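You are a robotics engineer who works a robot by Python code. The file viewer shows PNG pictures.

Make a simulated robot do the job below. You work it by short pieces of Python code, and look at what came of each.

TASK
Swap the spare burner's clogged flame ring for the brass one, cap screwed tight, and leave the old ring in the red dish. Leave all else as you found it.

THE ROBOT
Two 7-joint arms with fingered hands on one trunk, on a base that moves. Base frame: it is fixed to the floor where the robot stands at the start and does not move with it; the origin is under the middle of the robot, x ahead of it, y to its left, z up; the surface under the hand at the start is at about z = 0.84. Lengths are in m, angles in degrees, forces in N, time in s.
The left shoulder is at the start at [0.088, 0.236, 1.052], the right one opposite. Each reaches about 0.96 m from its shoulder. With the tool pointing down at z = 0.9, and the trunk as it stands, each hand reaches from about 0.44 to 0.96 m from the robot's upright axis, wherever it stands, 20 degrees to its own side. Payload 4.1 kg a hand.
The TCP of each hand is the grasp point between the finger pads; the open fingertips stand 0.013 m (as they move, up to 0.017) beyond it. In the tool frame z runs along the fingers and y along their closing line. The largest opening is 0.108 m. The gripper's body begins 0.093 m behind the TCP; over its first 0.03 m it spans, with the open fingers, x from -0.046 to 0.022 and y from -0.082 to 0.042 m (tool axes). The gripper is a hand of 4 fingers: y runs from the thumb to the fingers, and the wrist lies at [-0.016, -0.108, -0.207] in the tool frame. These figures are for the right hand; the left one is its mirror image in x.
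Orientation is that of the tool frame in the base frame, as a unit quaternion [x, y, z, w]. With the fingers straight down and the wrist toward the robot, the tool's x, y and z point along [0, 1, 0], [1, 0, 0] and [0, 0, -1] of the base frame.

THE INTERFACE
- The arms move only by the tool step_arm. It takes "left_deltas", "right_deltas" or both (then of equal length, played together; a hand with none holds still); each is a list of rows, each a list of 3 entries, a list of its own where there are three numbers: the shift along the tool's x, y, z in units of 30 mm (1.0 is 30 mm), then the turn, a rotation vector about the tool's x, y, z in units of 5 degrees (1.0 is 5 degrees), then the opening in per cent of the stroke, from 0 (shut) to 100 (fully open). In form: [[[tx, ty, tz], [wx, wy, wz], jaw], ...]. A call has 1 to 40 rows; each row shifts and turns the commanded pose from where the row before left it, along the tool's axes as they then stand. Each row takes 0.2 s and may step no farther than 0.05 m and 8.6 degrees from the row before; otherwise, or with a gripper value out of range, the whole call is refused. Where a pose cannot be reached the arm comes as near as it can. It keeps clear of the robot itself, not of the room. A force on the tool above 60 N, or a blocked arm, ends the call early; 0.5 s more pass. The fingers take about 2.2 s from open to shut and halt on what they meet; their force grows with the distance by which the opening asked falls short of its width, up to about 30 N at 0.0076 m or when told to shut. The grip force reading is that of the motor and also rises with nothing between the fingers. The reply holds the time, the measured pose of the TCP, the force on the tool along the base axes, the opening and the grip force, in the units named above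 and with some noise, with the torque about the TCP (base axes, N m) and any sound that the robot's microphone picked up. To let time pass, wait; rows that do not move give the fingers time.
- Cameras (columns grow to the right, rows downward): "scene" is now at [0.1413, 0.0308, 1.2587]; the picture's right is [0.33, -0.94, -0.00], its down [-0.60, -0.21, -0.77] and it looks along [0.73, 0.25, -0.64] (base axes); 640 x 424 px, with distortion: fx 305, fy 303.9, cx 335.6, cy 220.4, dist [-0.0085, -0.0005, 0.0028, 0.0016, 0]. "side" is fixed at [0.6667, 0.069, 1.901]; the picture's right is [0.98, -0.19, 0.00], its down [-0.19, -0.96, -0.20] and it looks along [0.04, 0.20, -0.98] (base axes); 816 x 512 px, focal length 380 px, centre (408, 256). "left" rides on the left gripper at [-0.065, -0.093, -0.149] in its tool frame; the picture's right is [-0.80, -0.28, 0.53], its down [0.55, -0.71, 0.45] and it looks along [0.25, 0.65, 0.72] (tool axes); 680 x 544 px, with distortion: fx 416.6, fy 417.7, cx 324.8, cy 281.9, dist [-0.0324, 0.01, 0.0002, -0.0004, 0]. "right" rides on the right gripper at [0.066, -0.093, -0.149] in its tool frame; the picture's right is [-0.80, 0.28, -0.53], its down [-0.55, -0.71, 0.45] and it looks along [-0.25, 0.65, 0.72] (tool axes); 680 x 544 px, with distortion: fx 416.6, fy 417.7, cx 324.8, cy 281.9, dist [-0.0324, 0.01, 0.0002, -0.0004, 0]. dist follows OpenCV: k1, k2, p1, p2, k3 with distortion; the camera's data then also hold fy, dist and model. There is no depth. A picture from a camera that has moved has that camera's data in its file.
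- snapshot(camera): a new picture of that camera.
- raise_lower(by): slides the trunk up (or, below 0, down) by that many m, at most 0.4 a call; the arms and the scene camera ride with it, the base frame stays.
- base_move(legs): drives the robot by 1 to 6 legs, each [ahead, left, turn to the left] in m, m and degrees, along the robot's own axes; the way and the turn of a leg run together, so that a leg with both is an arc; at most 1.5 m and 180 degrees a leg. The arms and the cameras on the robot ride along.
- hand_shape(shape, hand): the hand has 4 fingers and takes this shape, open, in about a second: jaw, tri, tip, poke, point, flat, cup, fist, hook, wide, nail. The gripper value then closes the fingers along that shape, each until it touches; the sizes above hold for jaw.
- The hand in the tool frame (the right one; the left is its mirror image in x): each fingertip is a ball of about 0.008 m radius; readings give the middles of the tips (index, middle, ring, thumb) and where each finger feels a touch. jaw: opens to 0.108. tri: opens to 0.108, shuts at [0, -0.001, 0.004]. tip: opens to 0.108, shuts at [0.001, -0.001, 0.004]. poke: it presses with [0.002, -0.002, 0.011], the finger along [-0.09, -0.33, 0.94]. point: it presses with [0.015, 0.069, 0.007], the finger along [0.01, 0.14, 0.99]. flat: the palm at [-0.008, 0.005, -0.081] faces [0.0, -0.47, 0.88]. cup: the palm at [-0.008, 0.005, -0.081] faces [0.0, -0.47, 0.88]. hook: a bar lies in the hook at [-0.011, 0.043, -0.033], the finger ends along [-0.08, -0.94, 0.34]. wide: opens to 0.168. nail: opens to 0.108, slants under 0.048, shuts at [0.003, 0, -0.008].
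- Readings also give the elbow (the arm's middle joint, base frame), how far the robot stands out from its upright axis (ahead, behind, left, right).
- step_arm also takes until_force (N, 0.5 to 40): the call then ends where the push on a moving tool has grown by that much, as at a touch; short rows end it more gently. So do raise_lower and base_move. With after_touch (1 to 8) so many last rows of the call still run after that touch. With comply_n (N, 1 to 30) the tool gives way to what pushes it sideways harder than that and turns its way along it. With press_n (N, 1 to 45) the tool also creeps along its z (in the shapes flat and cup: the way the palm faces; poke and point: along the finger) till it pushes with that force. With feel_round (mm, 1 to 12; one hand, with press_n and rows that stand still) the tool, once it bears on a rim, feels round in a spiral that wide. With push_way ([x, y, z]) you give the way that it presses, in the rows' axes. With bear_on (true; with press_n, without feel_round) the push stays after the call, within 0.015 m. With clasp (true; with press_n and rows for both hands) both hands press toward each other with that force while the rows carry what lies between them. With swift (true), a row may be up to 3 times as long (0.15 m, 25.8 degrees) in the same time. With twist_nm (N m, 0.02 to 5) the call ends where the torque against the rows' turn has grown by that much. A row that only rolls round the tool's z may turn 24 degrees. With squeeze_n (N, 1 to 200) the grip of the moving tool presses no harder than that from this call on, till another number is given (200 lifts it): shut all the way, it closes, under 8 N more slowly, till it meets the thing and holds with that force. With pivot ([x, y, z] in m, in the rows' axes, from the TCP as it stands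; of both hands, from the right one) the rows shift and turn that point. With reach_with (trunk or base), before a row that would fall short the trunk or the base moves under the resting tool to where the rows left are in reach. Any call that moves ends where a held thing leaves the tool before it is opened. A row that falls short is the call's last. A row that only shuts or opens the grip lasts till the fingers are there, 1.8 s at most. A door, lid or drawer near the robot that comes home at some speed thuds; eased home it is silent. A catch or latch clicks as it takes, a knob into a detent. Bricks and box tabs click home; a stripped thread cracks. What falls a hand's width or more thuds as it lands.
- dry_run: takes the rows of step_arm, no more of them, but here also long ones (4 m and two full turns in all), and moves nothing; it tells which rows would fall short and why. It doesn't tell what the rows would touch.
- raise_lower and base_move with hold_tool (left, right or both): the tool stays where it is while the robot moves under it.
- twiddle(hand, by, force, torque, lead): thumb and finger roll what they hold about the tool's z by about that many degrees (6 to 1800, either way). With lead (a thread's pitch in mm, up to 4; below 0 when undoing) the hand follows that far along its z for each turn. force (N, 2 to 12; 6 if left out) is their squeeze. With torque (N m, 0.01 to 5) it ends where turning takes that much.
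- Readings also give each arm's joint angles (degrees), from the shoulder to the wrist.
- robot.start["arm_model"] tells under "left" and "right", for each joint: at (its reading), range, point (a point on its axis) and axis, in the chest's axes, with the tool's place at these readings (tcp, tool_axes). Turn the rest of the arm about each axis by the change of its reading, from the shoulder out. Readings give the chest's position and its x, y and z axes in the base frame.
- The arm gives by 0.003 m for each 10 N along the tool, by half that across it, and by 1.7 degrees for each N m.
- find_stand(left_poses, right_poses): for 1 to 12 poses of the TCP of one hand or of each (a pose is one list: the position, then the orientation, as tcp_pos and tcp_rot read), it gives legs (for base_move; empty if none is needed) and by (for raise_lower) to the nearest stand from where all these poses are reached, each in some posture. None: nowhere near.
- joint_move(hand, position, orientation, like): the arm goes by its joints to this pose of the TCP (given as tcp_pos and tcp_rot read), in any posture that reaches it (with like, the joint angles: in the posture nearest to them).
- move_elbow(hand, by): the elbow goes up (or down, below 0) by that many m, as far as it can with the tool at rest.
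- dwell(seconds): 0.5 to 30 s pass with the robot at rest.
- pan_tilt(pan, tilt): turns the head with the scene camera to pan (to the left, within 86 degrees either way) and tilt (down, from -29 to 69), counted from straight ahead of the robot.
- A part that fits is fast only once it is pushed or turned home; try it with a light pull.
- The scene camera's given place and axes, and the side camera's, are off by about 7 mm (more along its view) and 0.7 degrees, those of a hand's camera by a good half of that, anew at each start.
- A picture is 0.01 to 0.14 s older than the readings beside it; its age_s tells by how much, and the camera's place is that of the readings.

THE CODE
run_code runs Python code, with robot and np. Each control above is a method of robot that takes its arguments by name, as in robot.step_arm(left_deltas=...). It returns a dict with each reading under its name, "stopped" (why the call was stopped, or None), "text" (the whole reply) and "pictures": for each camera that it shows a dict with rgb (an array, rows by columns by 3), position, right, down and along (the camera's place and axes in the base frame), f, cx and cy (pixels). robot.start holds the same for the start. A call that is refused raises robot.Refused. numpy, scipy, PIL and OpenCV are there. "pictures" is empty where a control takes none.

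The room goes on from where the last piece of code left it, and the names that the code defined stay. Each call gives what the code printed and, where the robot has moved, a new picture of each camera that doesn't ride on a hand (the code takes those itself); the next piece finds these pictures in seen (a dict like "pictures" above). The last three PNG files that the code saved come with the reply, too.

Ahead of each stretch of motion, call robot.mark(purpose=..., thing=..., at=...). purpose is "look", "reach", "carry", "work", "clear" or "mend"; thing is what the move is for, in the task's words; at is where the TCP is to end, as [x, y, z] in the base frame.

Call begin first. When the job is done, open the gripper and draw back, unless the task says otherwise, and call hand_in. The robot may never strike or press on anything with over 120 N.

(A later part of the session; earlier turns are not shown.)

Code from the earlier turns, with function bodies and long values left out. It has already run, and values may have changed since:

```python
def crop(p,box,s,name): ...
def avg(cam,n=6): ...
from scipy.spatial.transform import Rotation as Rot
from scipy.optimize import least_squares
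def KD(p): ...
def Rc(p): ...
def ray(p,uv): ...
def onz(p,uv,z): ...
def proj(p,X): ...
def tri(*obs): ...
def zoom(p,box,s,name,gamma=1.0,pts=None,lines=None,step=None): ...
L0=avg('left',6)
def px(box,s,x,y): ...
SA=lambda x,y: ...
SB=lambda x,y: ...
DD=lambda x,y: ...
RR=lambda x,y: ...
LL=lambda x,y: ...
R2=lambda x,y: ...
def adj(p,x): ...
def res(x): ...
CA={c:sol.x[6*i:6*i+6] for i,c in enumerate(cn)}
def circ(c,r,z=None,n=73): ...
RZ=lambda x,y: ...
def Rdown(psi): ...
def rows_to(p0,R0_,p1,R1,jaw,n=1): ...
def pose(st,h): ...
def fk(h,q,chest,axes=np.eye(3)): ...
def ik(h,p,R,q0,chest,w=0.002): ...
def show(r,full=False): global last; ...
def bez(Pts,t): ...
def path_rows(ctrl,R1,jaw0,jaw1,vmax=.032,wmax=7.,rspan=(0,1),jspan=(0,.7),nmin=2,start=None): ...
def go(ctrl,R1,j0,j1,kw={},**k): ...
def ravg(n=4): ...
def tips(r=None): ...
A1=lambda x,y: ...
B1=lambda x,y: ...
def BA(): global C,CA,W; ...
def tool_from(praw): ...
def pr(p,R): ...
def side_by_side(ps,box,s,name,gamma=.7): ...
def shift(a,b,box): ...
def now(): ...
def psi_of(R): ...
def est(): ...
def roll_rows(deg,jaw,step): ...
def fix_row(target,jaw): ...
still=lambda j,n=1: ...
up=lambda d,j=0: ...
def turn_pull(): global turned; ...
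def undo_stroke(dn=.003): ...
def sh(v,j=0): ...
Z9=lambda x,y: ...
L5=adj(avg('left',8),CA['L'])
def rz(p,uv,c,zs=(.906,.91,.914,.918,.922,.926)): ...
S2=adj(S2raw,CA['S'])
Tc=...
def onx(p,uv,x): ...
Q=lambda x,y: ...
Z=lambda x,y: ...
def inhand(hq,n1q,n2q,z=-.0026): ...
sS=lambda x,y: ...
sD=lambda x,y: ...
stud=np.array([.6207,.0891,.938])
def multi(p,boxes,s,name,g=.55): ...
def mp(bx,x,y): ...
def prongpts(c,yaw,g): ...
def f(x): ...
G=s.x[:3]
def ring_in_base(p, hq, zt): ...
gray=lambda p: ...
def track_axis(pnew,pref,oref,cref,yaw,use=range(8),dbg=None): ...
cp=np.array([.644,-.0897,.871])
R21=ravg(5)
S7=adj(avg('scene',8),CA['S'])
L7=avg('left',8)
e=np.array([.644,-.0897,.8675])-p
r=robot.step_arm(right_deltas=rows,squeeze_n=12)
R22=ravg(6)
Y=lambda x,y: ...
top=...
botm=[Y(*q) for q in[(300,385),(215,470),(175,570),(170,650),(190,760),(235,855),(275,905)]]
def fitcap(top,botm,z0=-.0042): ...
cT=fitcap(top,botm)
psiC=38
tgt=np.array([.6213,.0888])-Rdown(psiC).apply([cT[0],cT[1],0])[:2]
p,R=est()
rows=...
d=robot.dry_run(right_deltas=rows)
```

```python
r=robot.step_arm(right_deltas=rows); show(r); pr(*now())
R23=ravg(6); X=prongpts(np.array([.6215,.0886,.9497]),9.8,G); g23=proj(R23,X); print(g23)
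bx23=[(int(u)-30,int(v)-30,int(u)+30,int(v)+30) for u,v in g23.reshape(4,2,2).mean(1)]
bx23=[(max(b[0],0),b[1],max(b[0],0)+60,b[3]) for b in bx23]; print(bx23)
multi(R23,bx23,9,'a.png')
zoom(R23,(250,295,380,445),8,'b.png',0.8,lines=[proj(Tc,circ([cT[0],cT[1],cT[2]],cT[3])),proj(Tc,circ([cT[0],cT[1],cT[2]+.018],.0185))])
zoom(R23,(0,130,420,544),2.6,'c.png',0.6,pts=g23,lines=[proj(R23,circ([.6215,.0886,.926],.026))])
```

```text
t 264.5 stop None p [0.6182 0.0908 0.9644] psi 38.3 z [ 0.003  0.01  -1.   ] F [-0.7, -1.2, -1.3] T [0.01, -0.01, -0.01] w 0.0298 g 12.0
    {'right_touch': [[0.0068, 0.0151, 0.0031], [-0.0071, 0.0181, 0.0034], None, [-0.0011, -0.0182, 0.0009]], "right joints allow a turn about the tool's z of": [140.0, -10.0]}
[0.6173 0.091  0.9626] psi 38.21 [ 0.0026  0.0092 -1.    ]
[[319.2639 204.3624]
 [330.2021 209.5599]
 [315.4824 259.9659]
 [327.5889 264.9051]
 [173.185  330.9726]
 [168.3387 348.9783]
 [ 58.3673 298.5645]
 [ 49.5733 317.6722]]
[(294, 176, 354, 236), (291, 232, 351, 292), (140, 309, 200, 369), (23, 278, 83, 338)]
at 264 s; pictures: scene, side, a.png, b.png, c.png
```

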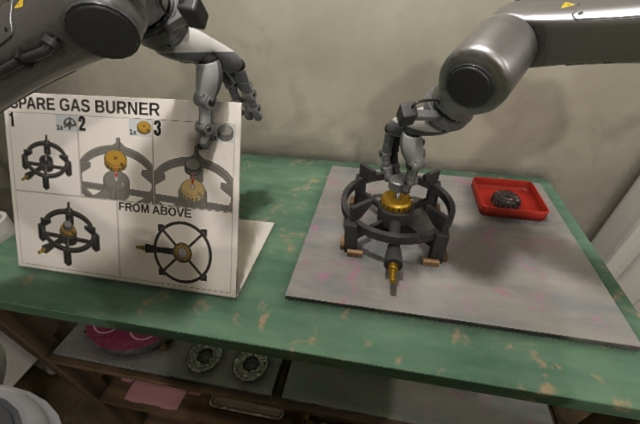

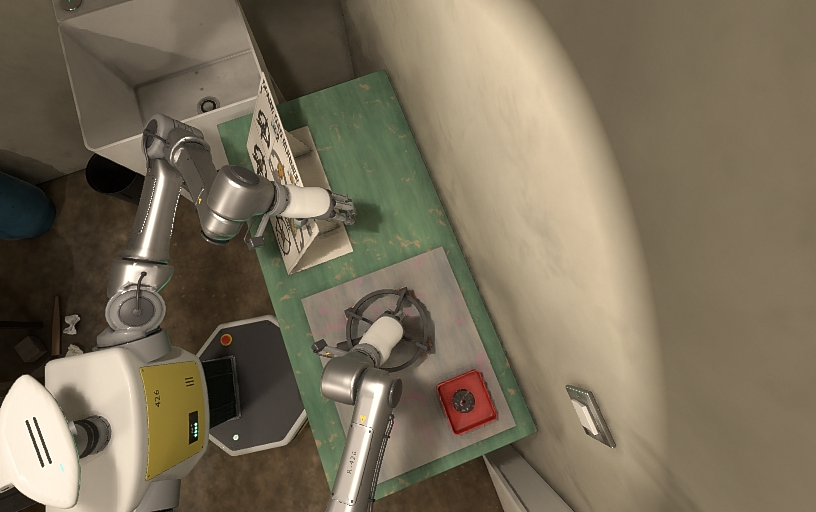

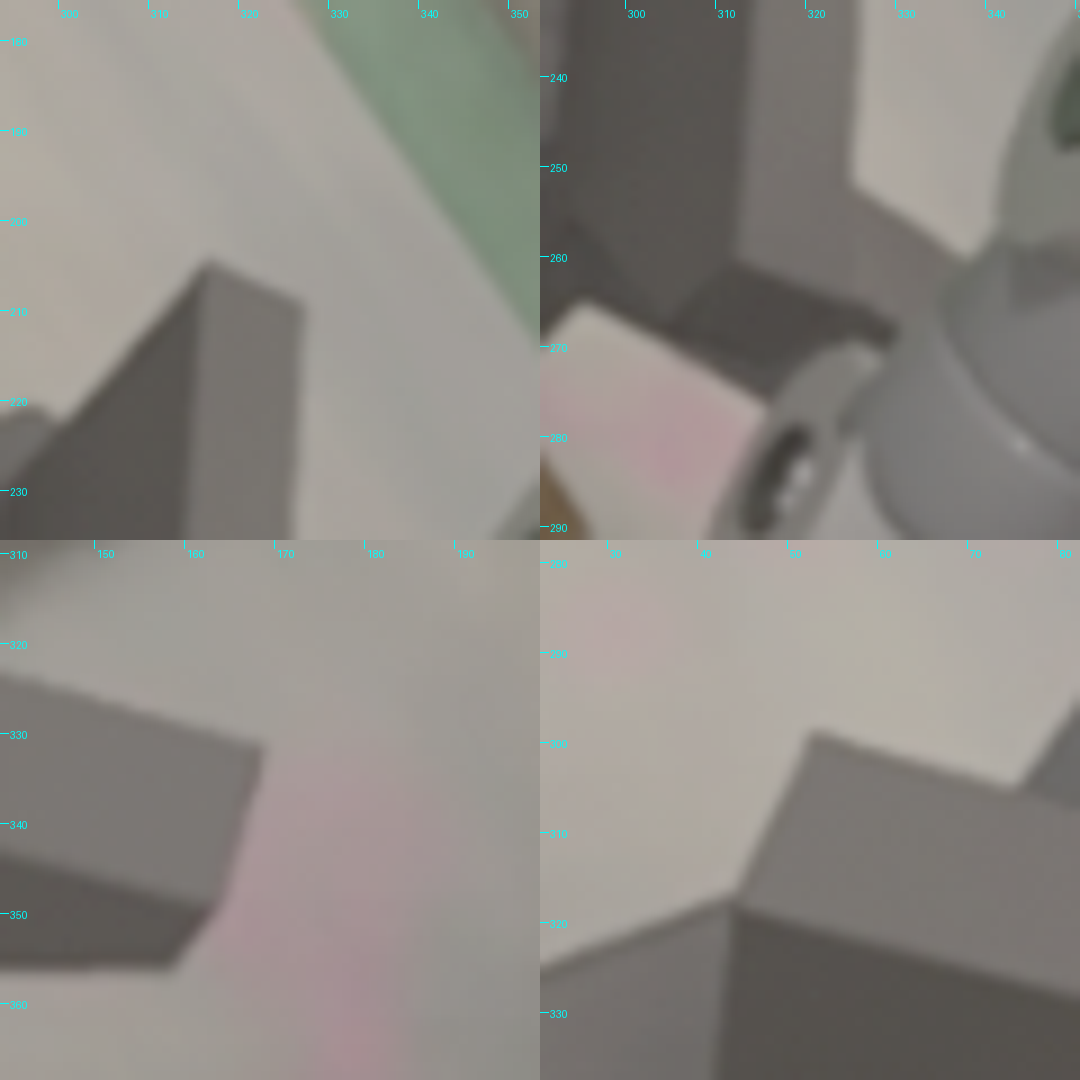

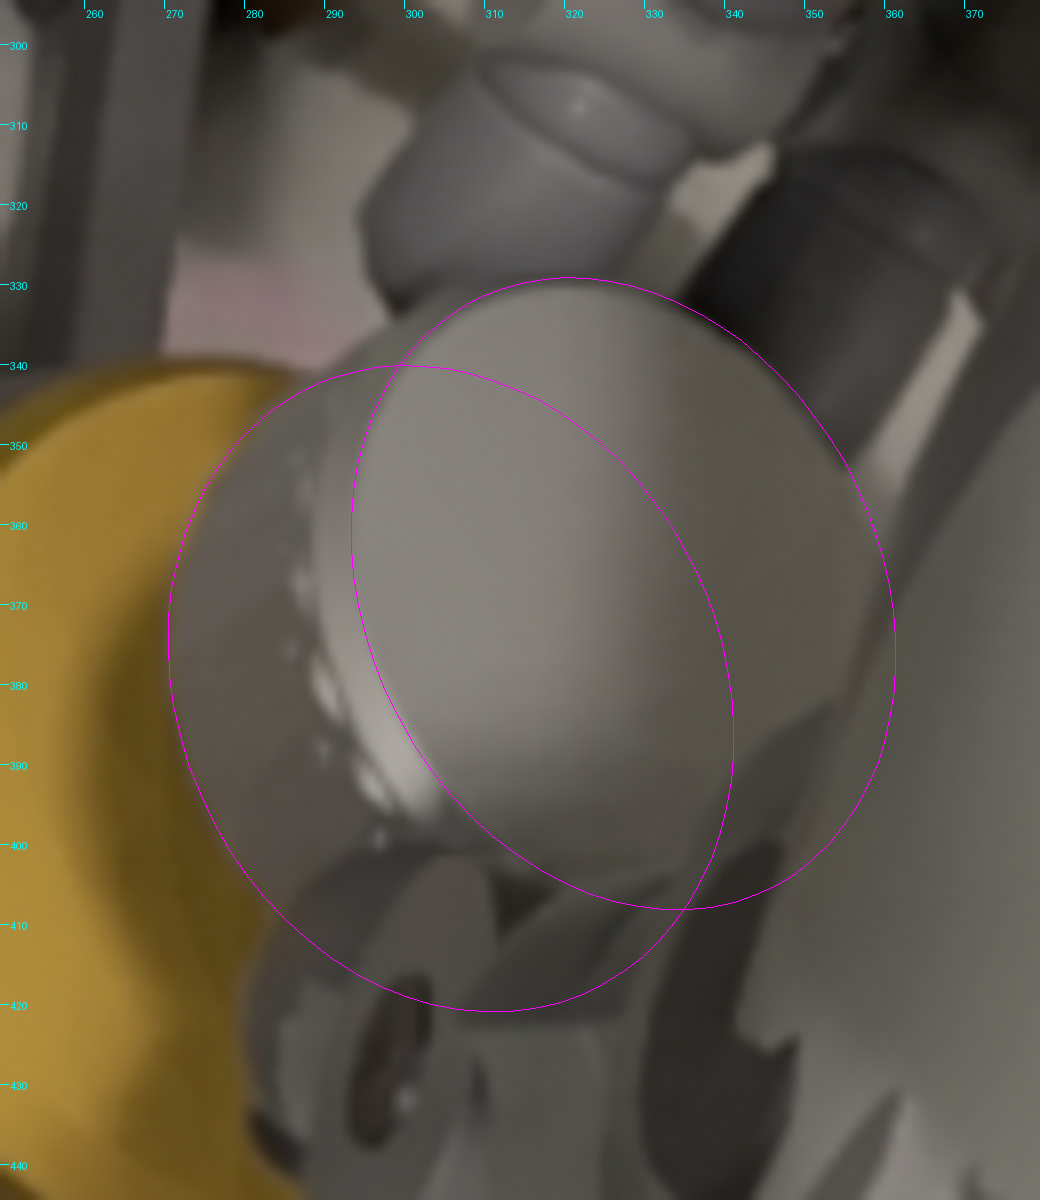

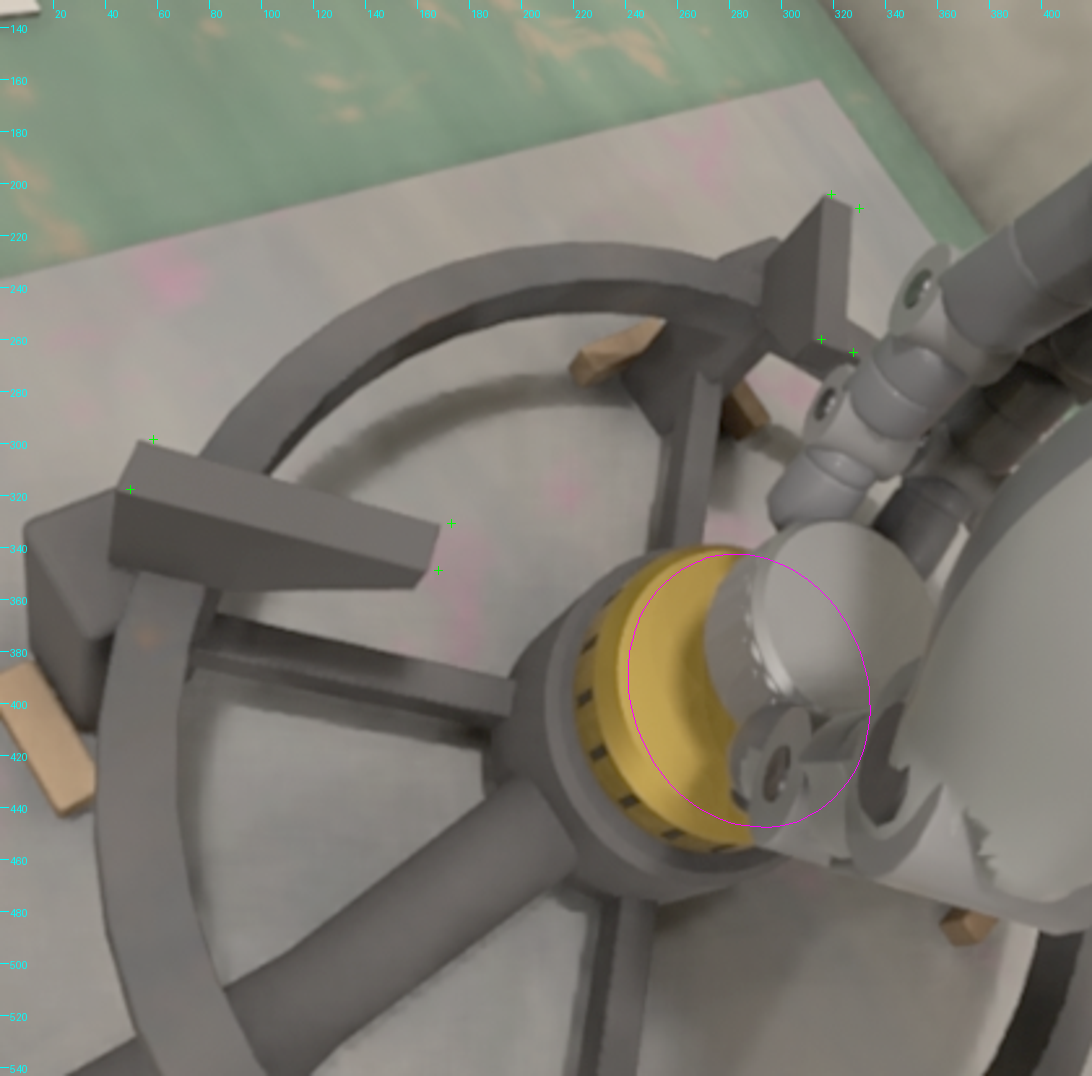

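```python
o23=[mp(bx23,*q) for q in[(206,259),(307,305),(734,262),(848,306),(268,745),(223,908),(812,729),(733,906)]]
s=least_squares(lambda x:np.r_[(proj(R23,prongpts(x[:3],9.8+x[3],G))-o23).ravel(),(x[2]-.9497)/.002],np.r_[.6215,.0886,.9497,0],x_scale=.001)
c23=s.x[:3]; print(s.x,np.round(s.fun,1))
def cap_bottom(p):
    Rw=Rot.from_matrix(Rc(p)@Rc(Tc).T); return p['position']+Rw.apply(np.array([cT[0],cT[1],cT[2]+.018])-Tc['position'])
cb=cap_bottom(R23); print(cb,'err',c23-cb)
ringpts=[px((0,130),2.6,*q) for q in[(617,670),(640,600),(690,560),(635,760),(680,815)]]
print([np.hypot(*(onz(R23,q,c23[2]-.0237)-c23)[:2]).round(4) for q in ringpts])
```

```text
[ 0.62    0.0891  0.9492 -0.0066] [ 0.2  0.1  0.   0.2  0.5 -0.5  0.  -0.4 -0.5  0.1 -0.5  0.1  0.4  0.4  0.2 -0.1 -0.3]
[0.6185 0.09   0.9486] err [ 0.0015 -0.0009  0.0006]
[np.float64(0.0263), np.float64(0.0263), np.float64(0.0264), np.float64(0.0271), np.float64(0.0277)]
at 264 s; pictures: none, as the robot has not moved
```

```python
p,R=est()
r=robot.step_arm(right_deltas=sh([.0007,-.0004,-.0038])*2,until_force=3); show(r); pr(*now())
R24=ravg(5); c,yw,o=track_axis(R24,R23,o23,c23,9.8); cb=cap_bottom(R24); print(c,yw,cb,'err',c-cb)
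```

```text
t 265.4 stop None p [0.6199 0.0891 0.9541] psi 38.3 z [ 0.003  0.01  -1.   ] F [-0.4, -0.3, -0.9] T [0.02, -0.03, 0.04] w 0.0298 g 12.0
    {'right_touch': [[0.0068, 0.0155, 0.0037], [-0.0071, 0.0175, 0.0039], None, [-0.0011, -0.0181, 0.0014]], "right joints allow a turn about the tool's z of": [140.0, -10.0]}
[0.6203 0.0889 0.9529] psi 38.17 [ 0.0049  0.0082 -1.    ]
ok [1 1 1 0 1 1 1 1] res [ 0.2 -0.1 -0.2  0.1  0.7 -0.7 -0.4  0.6 -0.3  0.   0.2  0.8  0.1 -1.8 -0.5  0. ]
[0.6208 0.0884 0.9488] 9.804036499090873 [0.6216 0.0878 0.939 ] err [-0.0008  0.0006  0.0098]
at 265 s; pictures: scene, side
```

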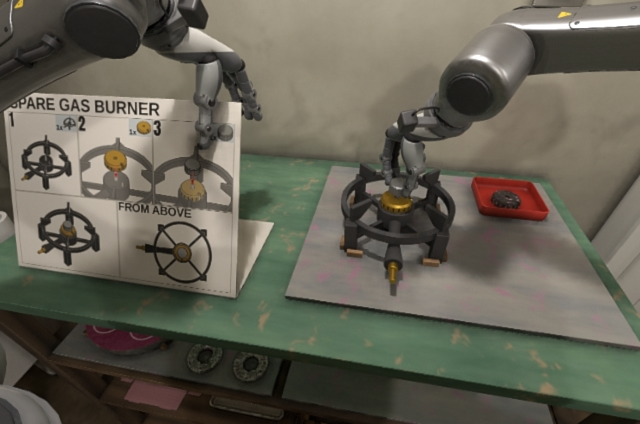

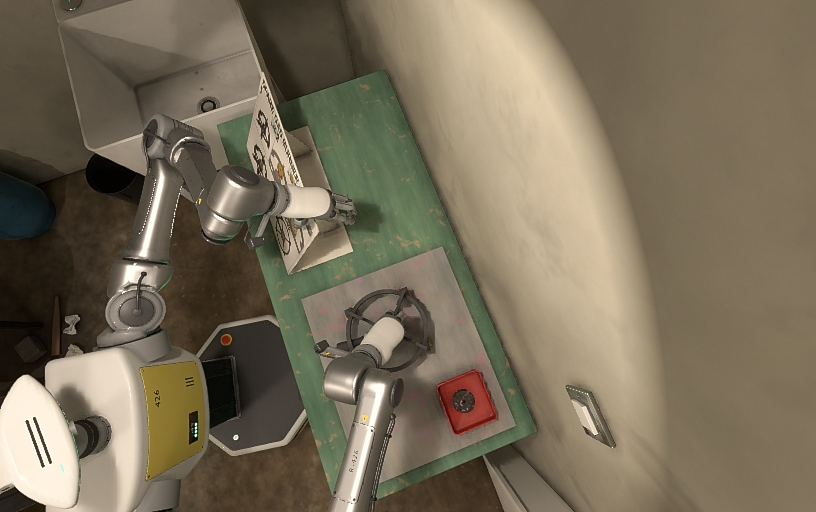

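```python
p,R=est()
r=robot.step_arm(right_deltas=sh([-.0005,.0004,-.0008])+sh([0,0,-.0012])*11,until_force=3.5); show(r); pr(*now())
R25=ravg(5); c,yw,o=track_axis(R25,R23,o23,c23,9.8); cb=cap_bottom(R25); print(c,yw,cb,'err',c-cb)
zoom(R25,(220,295,380,465),7,'a.png',0.8,lines=[proj(Tc,circ([cT[0],cT[1],cT[2]],cT[3])),proj(Tc,circ([cT[0],cT[1],cT[2]+.018],.0185))])
L8=avg('left',6); side_by_side([L0,L8],(625,65,680,180),10,'b.png')
```

```text
t 267.4 stop stopped in row 8 (right hand): the force on the tool changed by as much as was asked; the commanded pose now lies on the row's line, as far along as the tool got p [0.6193 0.0892 0.9488] psi 38.3 z [ 0.003  0.01  -1.   ] F [0.8, 0.8, -1.1] T [0.0, -0.04, 0.02] w 0.0299 g 11.9
    {'right_touch': [[0.0066, 0.0148, 0.0038], [-0.0072, 0.0175, 0.0035], None, [-0.0011, -0.0181, 0.0021]], "right joints allow a turn about the tool's z of": [140.0, -10.0], 'stopped in row 8 (right hand)': "the force on the tool changed by as much as was asked; the commanded pose now lies on the row's line, as far along as the tool got"}
[0.6209 0.0897 0.9482] psi 38.28 [ 0.005   0.0079 -1.    ]
ok [1 1 1 0 1 1 1 1] res [ 0.2 -0.  -0.2  0.1  0.6 -0.6 -0.5  0.8 -0.3 -0.1 -0.   0.9  0.4 -3.2  0.   0.2]
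[0.6213 0.089  0.9498] 9.905642029852649 [0.6222 0.0887 0.9343] err [-0.0009  0.0003  0.0155]
at 267 s; pictures: scene, side, a.png, b.png
```

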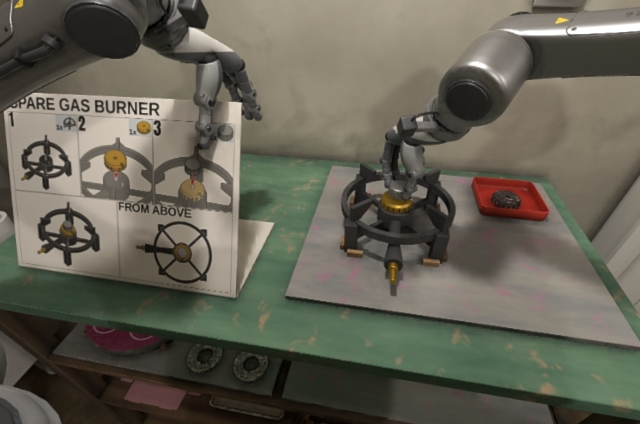

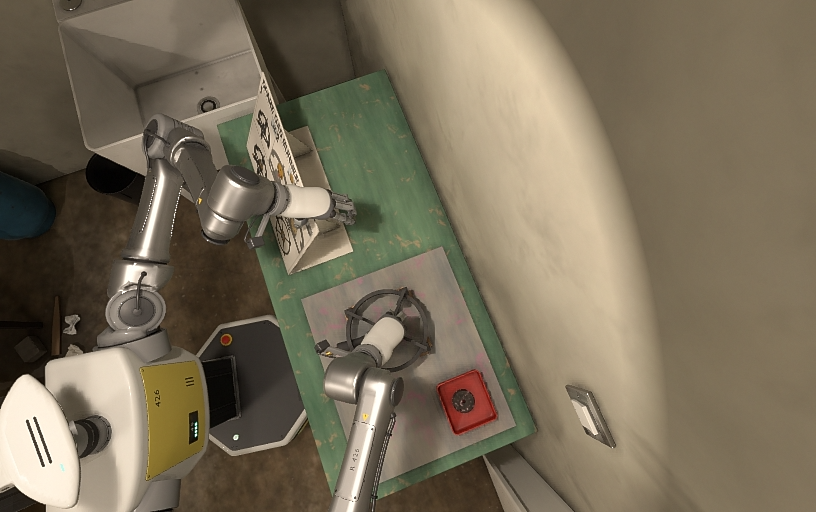

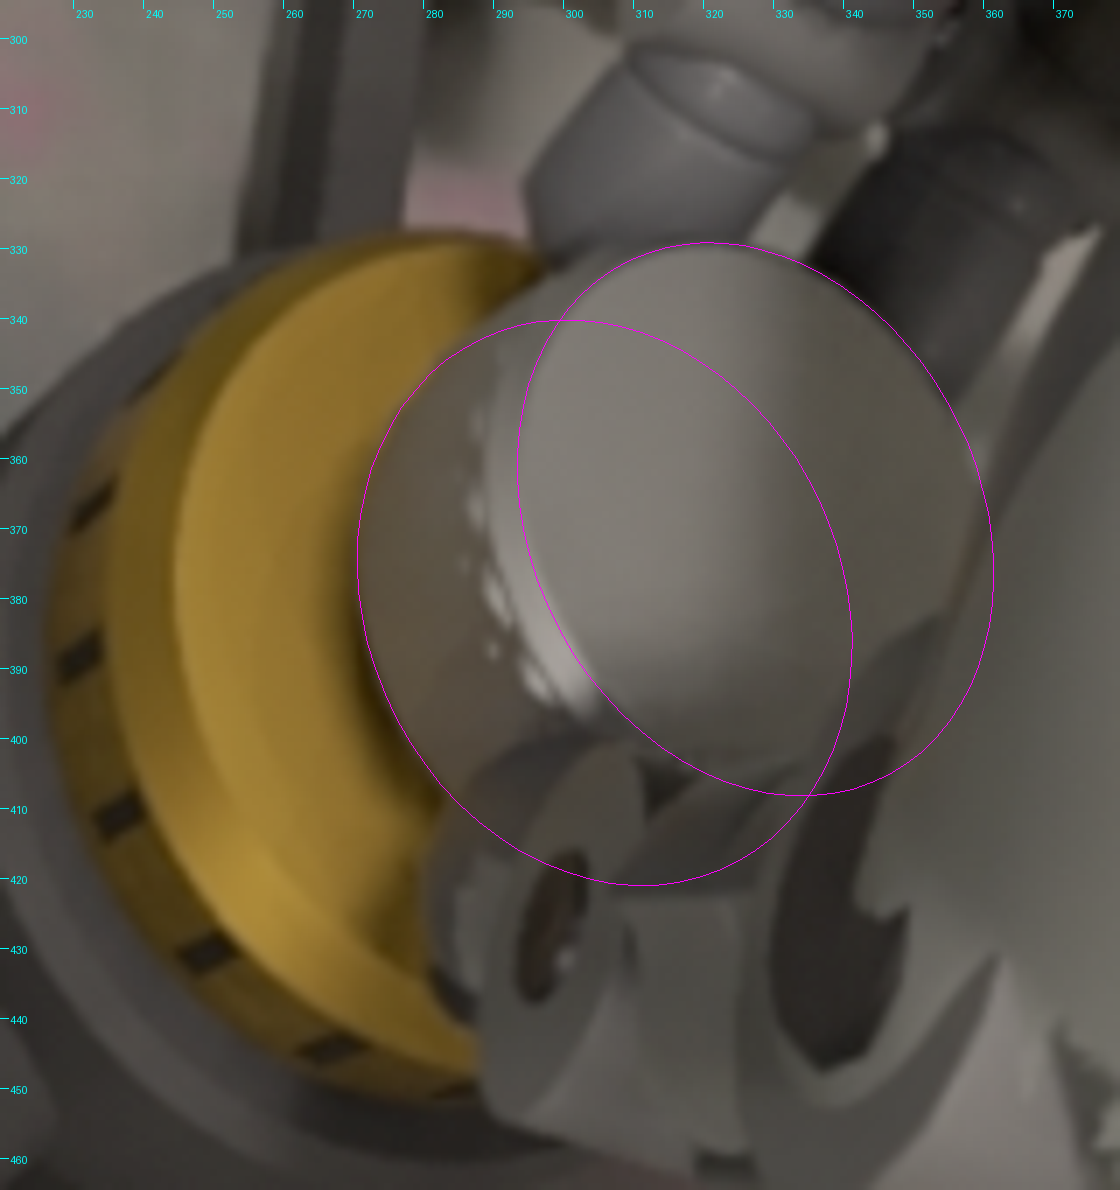

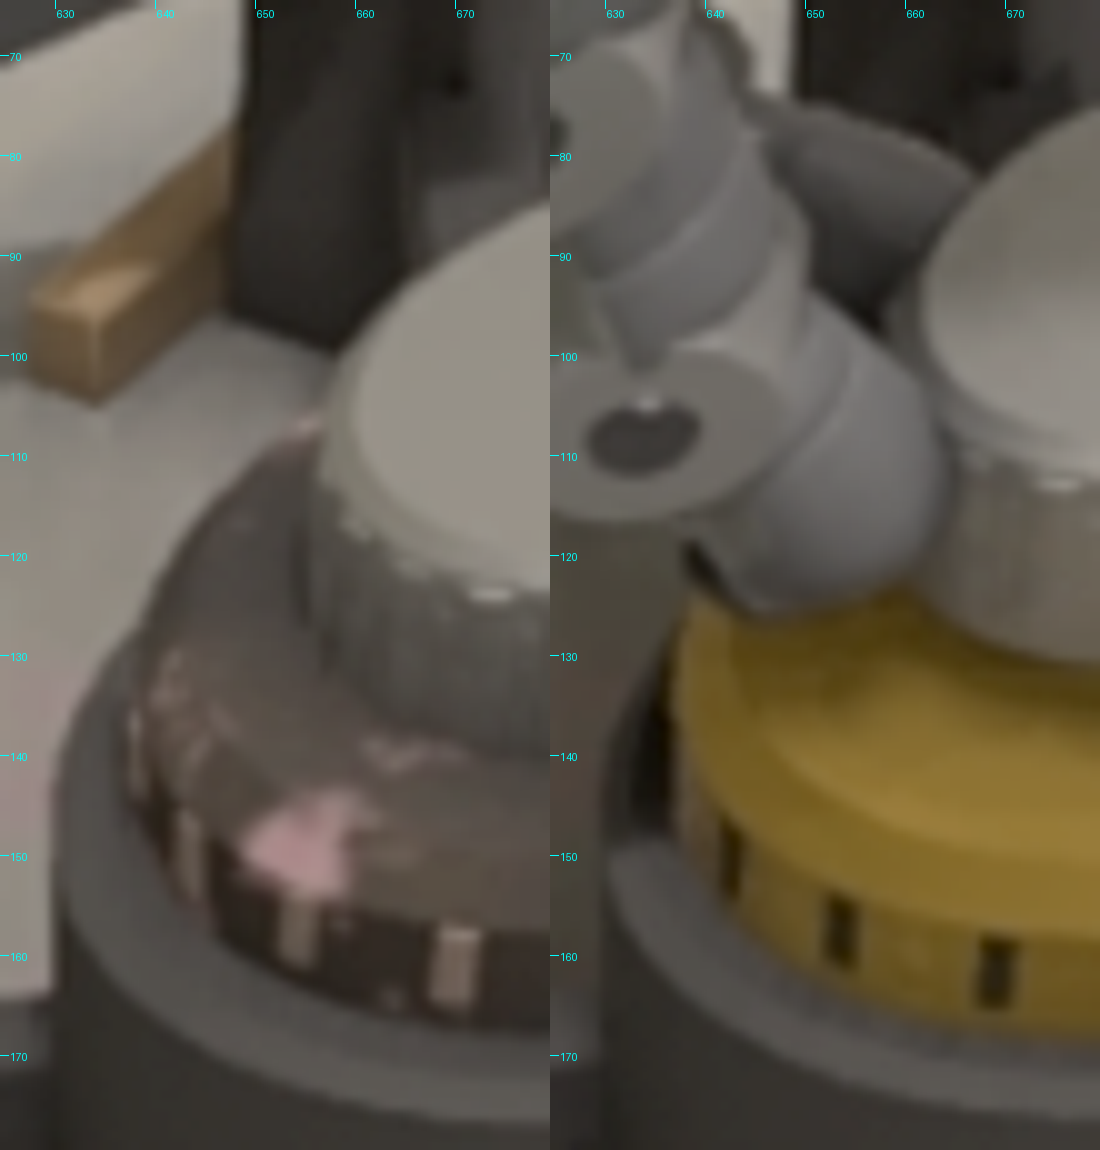

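```python
robot.mark(purpose='work',thing='cap',at=[.6207,.089,.9405])
r=robot.step_arm(right_deltas=still(0,5),press_n=6,feel_round=2.5,squeeze_n=18); show(r); pr(*now())
R26=ravg(5); c,yw,o=track_axis(R26,R23,o23,c23,9.8); cb=cap_bottom(R26); print(c,yw,cb,'err',c-cb)
zoom(R26,(220,295,380,465),7,'a.png',0.8,lines=[proj(Tc,circ([cT[0],cT[1],cT[2]],cT[3])),proj(Tc,circ([cT[0],cT[1],cT[2]+.018],.0185))])
L9=avg('left',6); side_by_side([L8,L9],(625,65,680,180),10,'b.png')
```

```text
t 284.7 stop None p [0.6202 0.0898 0.9436] psi 38.3 z [ 0.003  0.01  -1.   ] F [-0.9, 1.5, 2.9] T [0.03, -0.01, 0.04] w 0.0296 g 18.2
    {'left_mean force': [0.03, -0.04, 0.05], 'right_mean force': [1.07, 0.78, 2.98], 'right_touch': [[0.0074, 0.0146, 0.004], [-0.0067, 0.0183, 0.0025], None, [-0.0007, -0.0178, 0.0022]], "right joints allow a turn about the tool's z of": [140.0, -10.0], 'the right tool went since the first touch': [0.0005, 0.0005, -0.0006]}
[0.6197 0.0903 0.9432] psi 38.33 [ 0.0035  0.0062 -1.    ]
ok [1 1 1 0 1 1 1 0] res [ 0.2 -0.   0.   0.1  0.5 -0.7 -0.6  0.3 -0.3 -0.6  0.3  0.4 -0.4  0.1]
[0.6197 0.0889 0.9488] 9.869281402984154 [0.621  0.0892 0.9293] err [-0.0012 -0.0004  0.0195]
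at 285 s; pictures: scene, side, a.png, b.png
```

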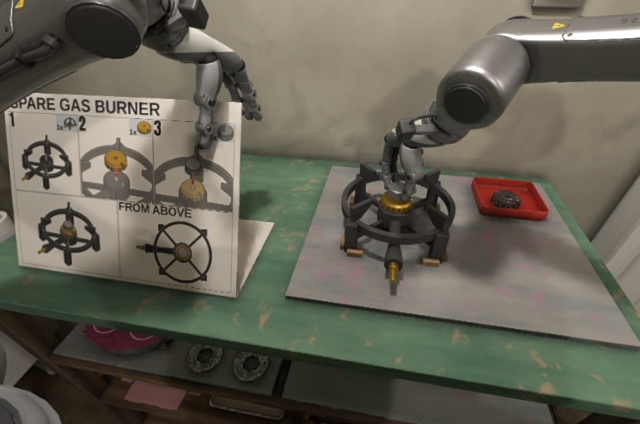

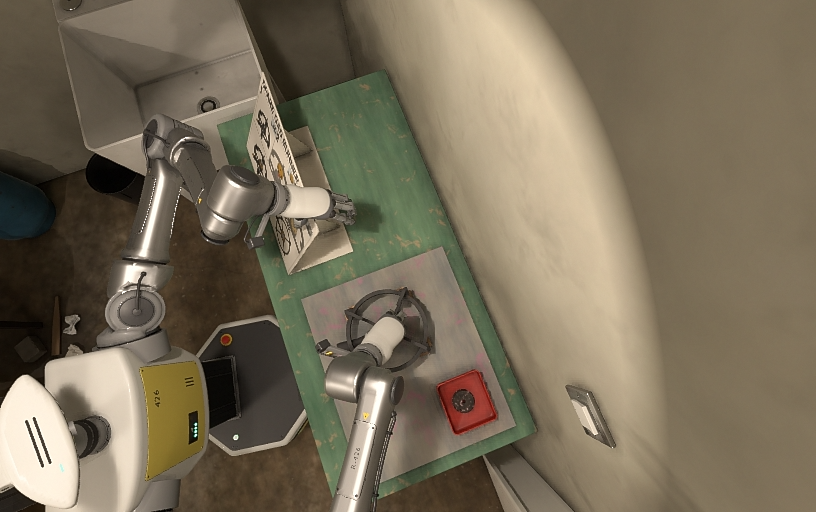

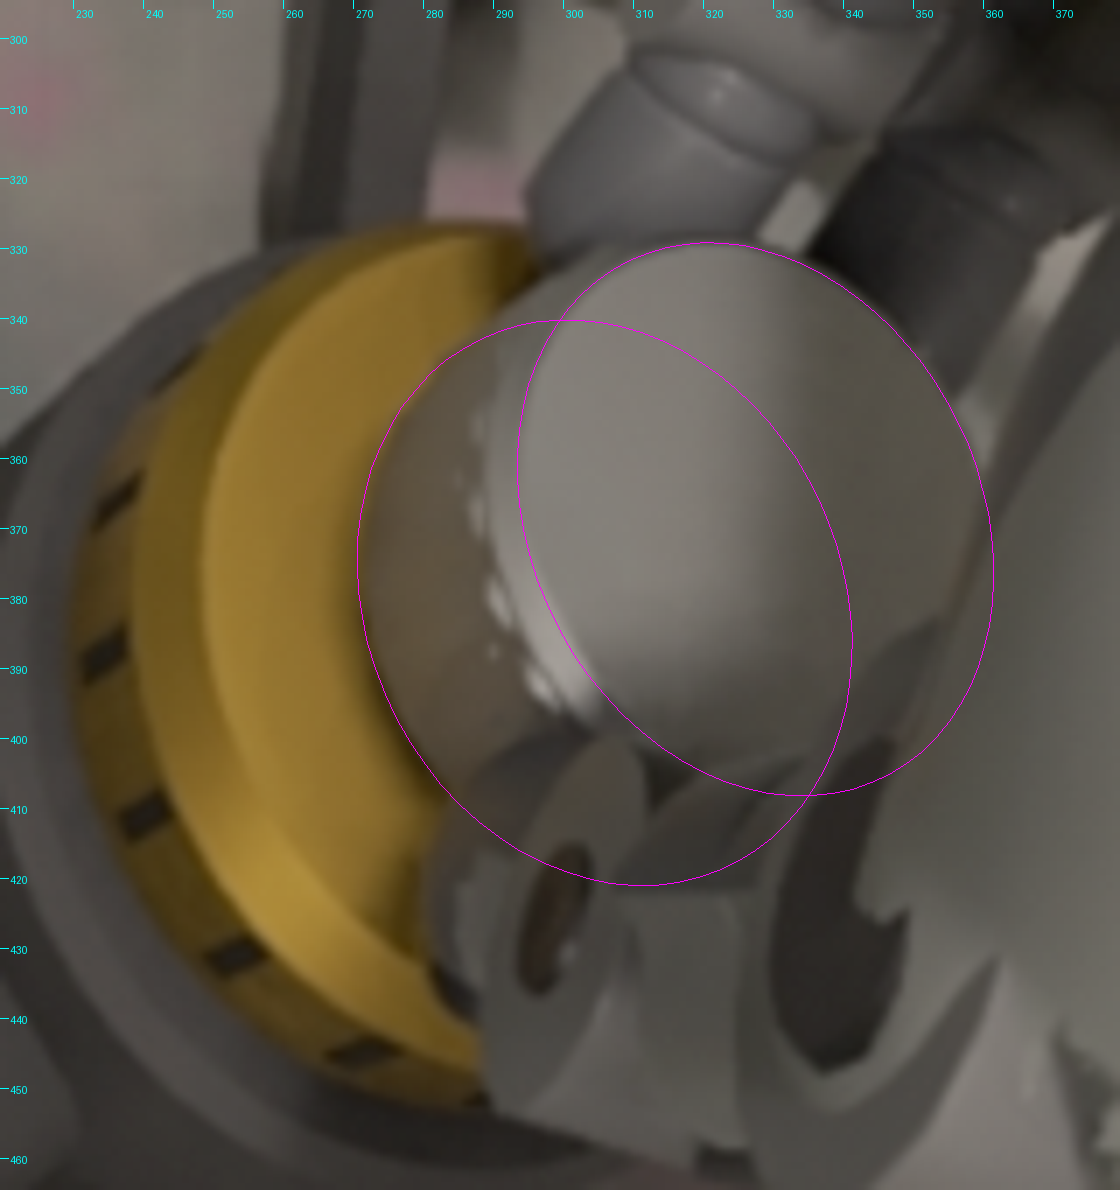

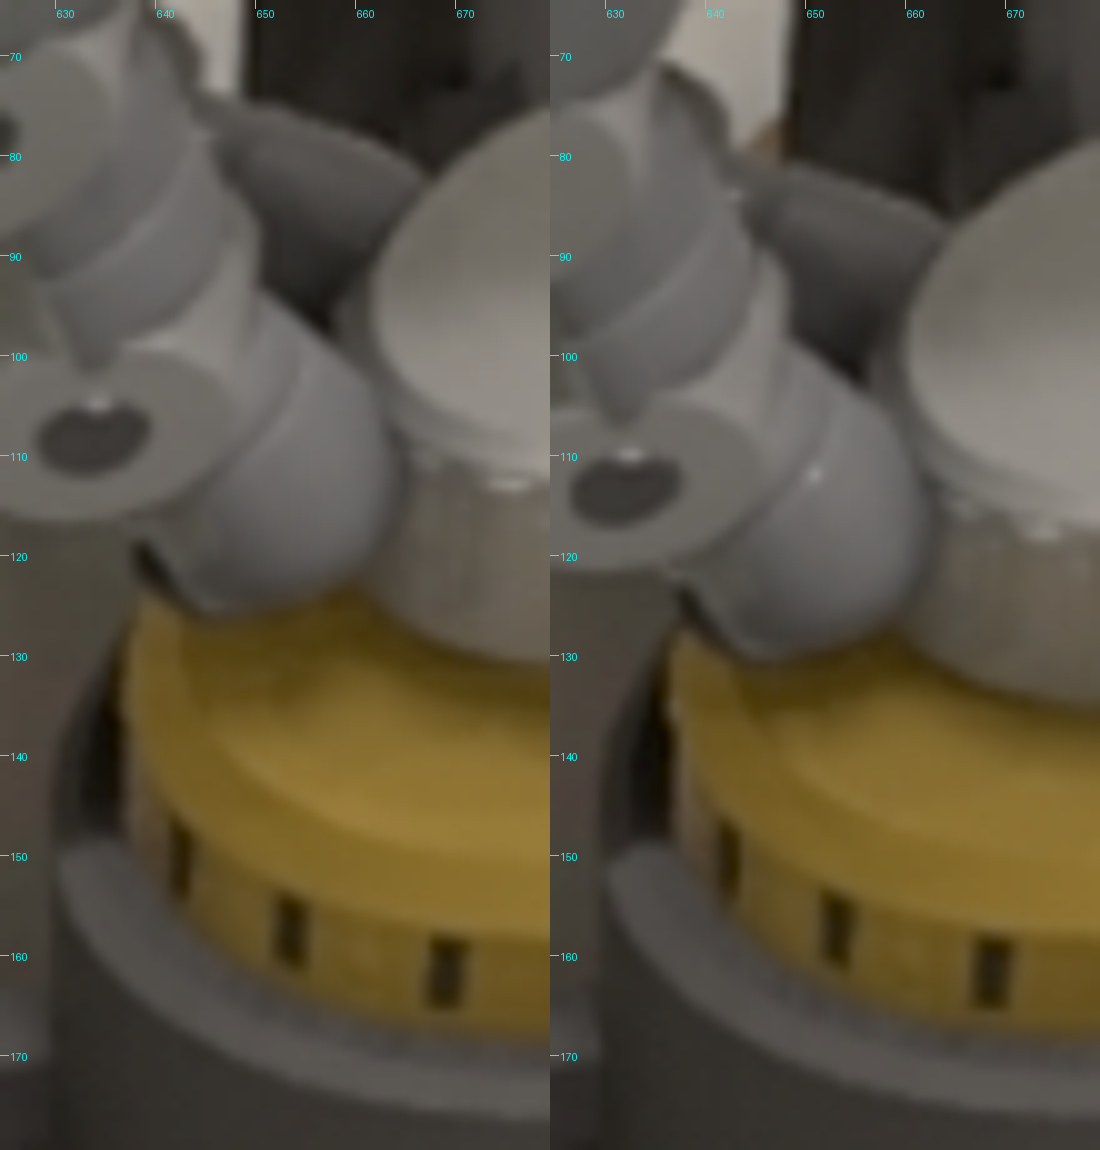

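```python
r=robot.step_arm(right_deltas=roll_rows(110,0,8.4)+still(0,2),press_n=3,pivot=[float(cT[0]),float(cT[1]),0.0],twist_nm=.4,squeeze_n=14); show(r); pr(*now())
screwed=110
R27=ravg(4)
zoom(R27,(220,295,380,465),7,'a.png',0.6,lines=[proj(Tc,circ([cT[0],cT[1],cT[2]],cT[3])),proj(Tc,circ([cT[0],cT[1],cT[2]+.018],.0185))])
S=adj(avg('scene',6),CA['S']); zoom(S,(370,170,425,220),18,'b.png',0.7)
```

```text
t 288.6 stop None p [0.6228 0.0882 0.9436] psi -71.7 z [ 0.  0. -1.] F [3.2, -1.0, 2.2] T [-0.06, -0.01, 0.03] w 0.0301 g 13.7
    {'left_mean force': [0.12, -0.18, -0.24], 'right_mean force': [2.4, -1.08, 2.58], 'right_touch': [[0.0087, 0.0153, 0.0037], [-0.007, 0.0166, 0.004], None, [-0.0003, -0.0178, 0.0024]], "right joints allow a turn about the tool's z of": [30.0, -120.0]}
[0.6236 0.0878 0.9437] psi -71.72 [-0.0007  0.0012 -1.    ]
at 289 s; pictures: scene, side, a.png, b.png
```

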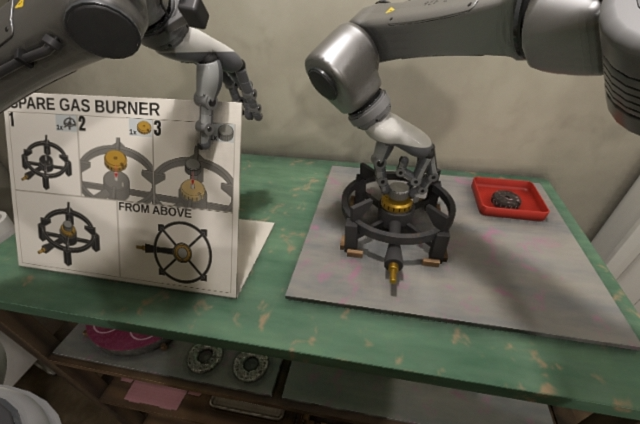

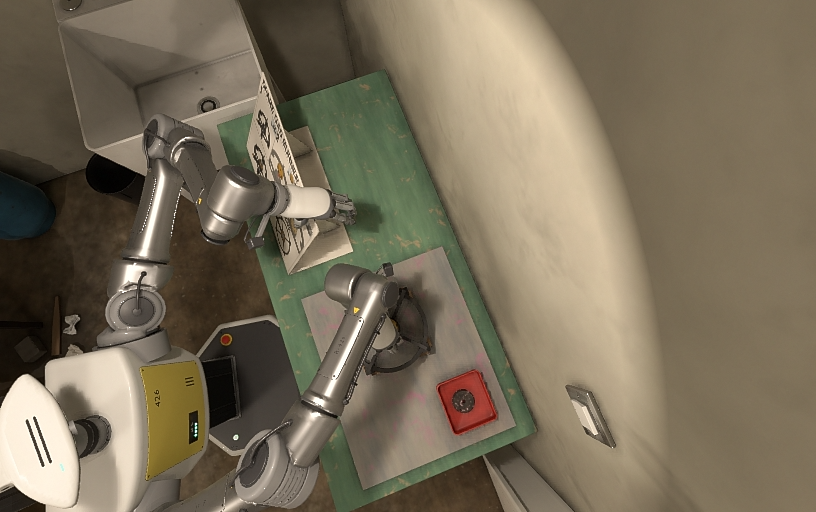

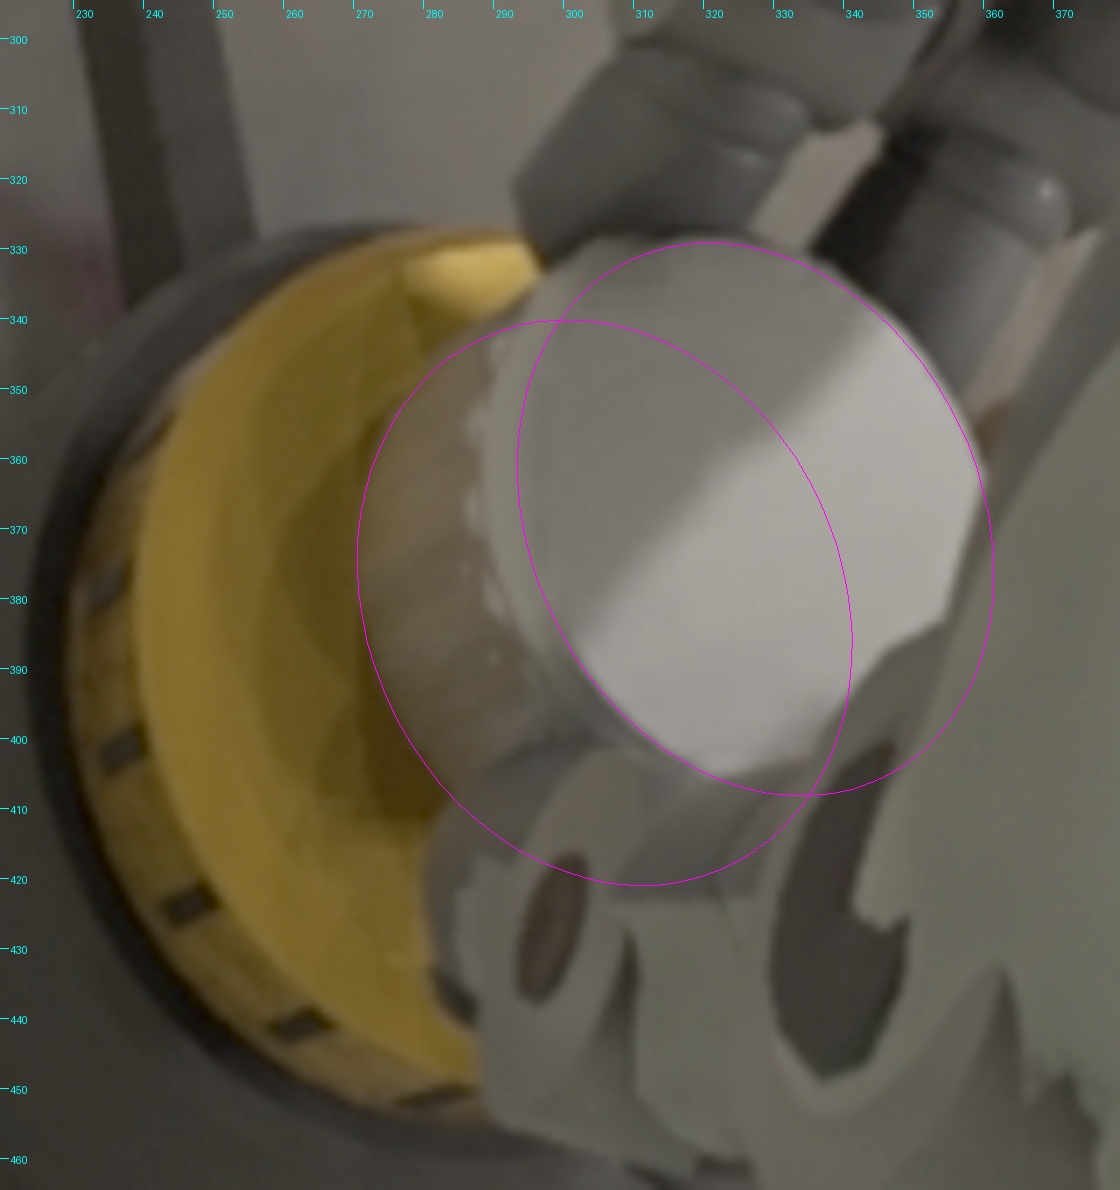

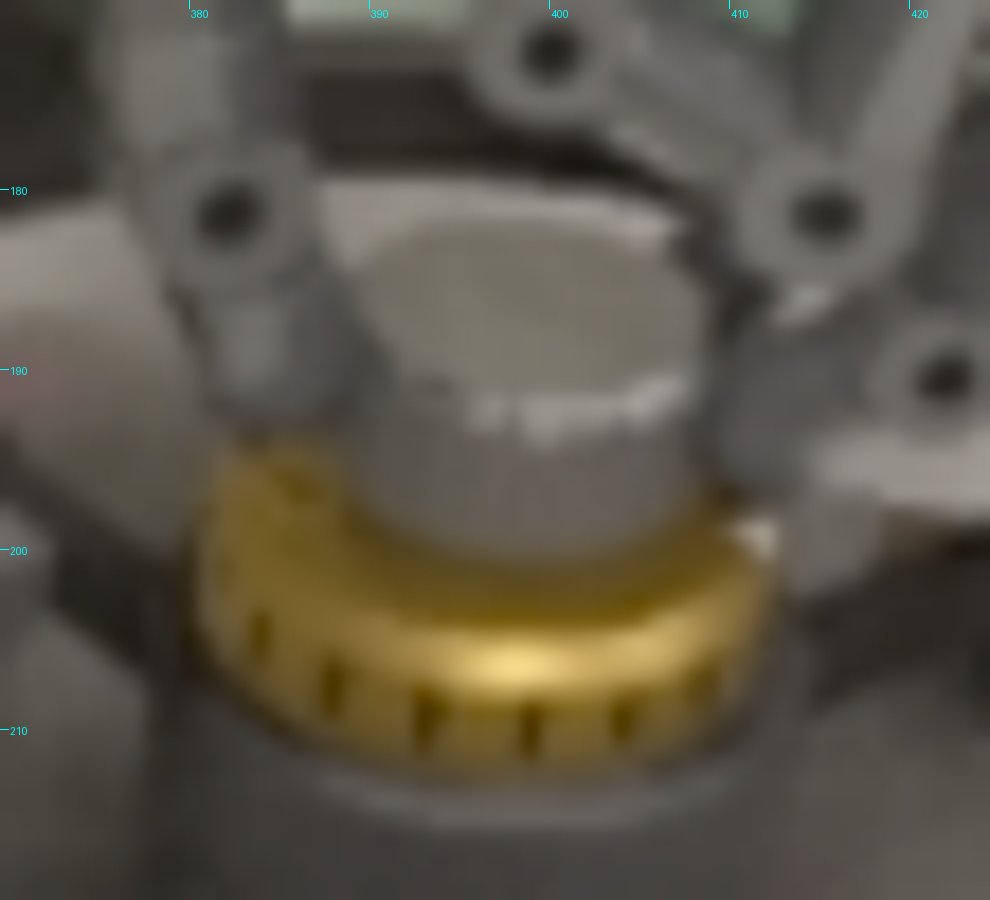

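```python
Ls=[]
def do_stroke(tw=.35,sq=14,step=13):
    global screwed
    zt=max(.9448-.00125*screwed/360,.9408)
    r=robot.step_arm(right_deltas=still(41)); show(r)
    p,R=est(); back=38-psi_of(R)
    e=np.array([.6210,.0888,zt])-p
    rows=([fix_row([.6210,.0888,zt],41)] if np.abs(e).max()>.0012 else [])+roll_rows(-back,41,20)+still(0)
    r=robot.step_arm(right_deltas=rows,squeeze_n=sq); show(r)
    Ls.append(avg('left',4))
    t=r.get('right_touch')
    if r['stopped'] or not t or t[3] is None or (t[0] is None and t[1] is None): return 'odd'
    a=psi_of(pose(r,'right')[1])
    r=robot.step_arm(right_deltas=roll_rows(110,0,step),press_n=2.5,twist_nm=tw); show(r)
    screwed+=a-psi_of(pose(r,'right')[1])
    return r['stopped']
for i in range(3):
    s=do_stroke(); print('screwed',screwed,s)
    if s: break
side_by_side([L9]+Ls[-3:]+[L0],(648,70,680,170),8,'a.png')
```

```text
t 290.9 stop None p [0.6224 0.0878 0.9436] psi -71.6 z [-0.003  0.006 -1.   ] F [-0.2, 0.0, -0.2] T [0.0, 0.01, -0.01] w 0.045 g 0.0
    {'left_mean force': [-0.08, 0.13, 0.16], 'right_mean force': [0.92, 0.16, 0.43], "right joints allow a turn about the tool's z of": [30.0, -120.0]}
t 294.6 stop None p [0.6211 0.0883 0.9456] psi 37.5 z [ 0.002  0.004 -1.   ] F [0.3, 0.1, -0.6] T [-0.03, 0.01, 0.0] w 0.0304 g 10.2
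    {'right_touch': [[0.0079, 0.0154, 0.0036], [-0.0081, 0.0159, 0.0043], None, [-0.0008, -0.0191, 0.0032]], "right joints allow a turn about the tool's z of": [140.0, -10.0]}
t 297.2 stop None p [0.6236 0.0882 0.9438] psi -72.3 z [ 0.008 -0.001 -1.   ] F [2.1, -1.7, 3.5] T [0.02, -0.06, 0.04] w 0.0298 g 14.0
    {'right_touch': [[0.0076, 0.0169, 0.0037], [-0.0088, 0.0169, 0.0031], None, [-0.0002, -0.0177, 0.0034]], "right joints allow a turn about the tool's z of": [30.0, -120.0]}
screwed 219.81777803316695 None
t 299.0 stop None p [0.6219 0.0893 0.9432] psi -72.3 z [ 0.004  0.003 -1.   ] F [-0.4, -0.6, -0.4] T [0.01, -0.01, -0.03] w 0.0442 g 0.1
    {'left_mean force': [0.05, 0.17, 0.16], 'right_mean force': [-0.07, -0.35, 0.38], "right joints allow a turn about the tool's z of": [30.0, -120.0]}
t 301.9 stop None p [0.623  0.0902 0.9427] psi 38.2 z [ 0.003  0.005 -1.   ] F [0.2, 2.8, 0.5] T [-0.01, 0.02, 0.0] w 0.0291 g 13.8
    {'right_touch': [[0.0081, 0.0146, 0.0046], [-0.0078, 0.0148, 0.005], None, [-0.0023, -0.0198, 0.0028]], "right joints allow a turn about the tool's z of": [140.0, -10.0]}
t 304.4 stop None p [0.6237 0.0872 0.9419] psi -71.7 z [ 0.008  0.003 -1.   ] F [1.8, -5.5, 1.9] T [-0.07, 0.0, 0.03] w 0.029 g 14.1
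    {'right_touch': [[0.0072, 0.0152, 0.0042], [-0.0084, 0.016, 0.0038], None, [-0.0021, -0.0193, 0.003]], "right joints allow a turn about the tool's z of": [30.0, -120.0]}
screwed 329.716117812202 None
t 306.8 stop None p [0.625  0.0863 0.942 ] psi -71.9 z [ 0.003 -0.006 -1.   ] F [-0.8, 0.3, -0.2] T [0.01, -0.01, 0.0] w 0.0438 g 0.1
    {'left_mean force': [-0.09, 0.22, 0.01], 'right_mean force': [-0.2, -0.28, 0.18], "right joints allow a turn about the tool's z of": [30.0, -120.0]}
t 309.8 stop None p [0.6205 0.0914 0.9431] psi 38.0 z [ 0.003  0.01  -1.   ] F [0.3, 0.9, 0.7] T [0.0, -0.03, 0.06] w 0.0282 g 10.4
    {'right_touch': [[0.0062, 0.0141, 0.0041], [-0.0077, 0.0168, 0.0046], None, [-0.0012, -0.019, 0.0032]], "right joints allow a turn about the tool's z of": [140.0, -10.0]}
t 312.3 stop None p [0.6239 0.0896 0.9411] psi -71.7 z [ 0.008 -0.001 -1.   ] F [10.3, -2.2, 3.2] T [-0.08, -0.02, 0.05] w 0.0276 g 14.4
    {'right_touch': [[0.008, 0.0144, 0.0059], [-0.0069, 0.0186, 0.004], None, [-0.0008, -0.0162, 0.003]], "right joints allow a turn about the tool's z of": [30.0, -130.0]}
screwed 439.4611659620855 None
at 312 s; pictures: scene, side, a.png
```

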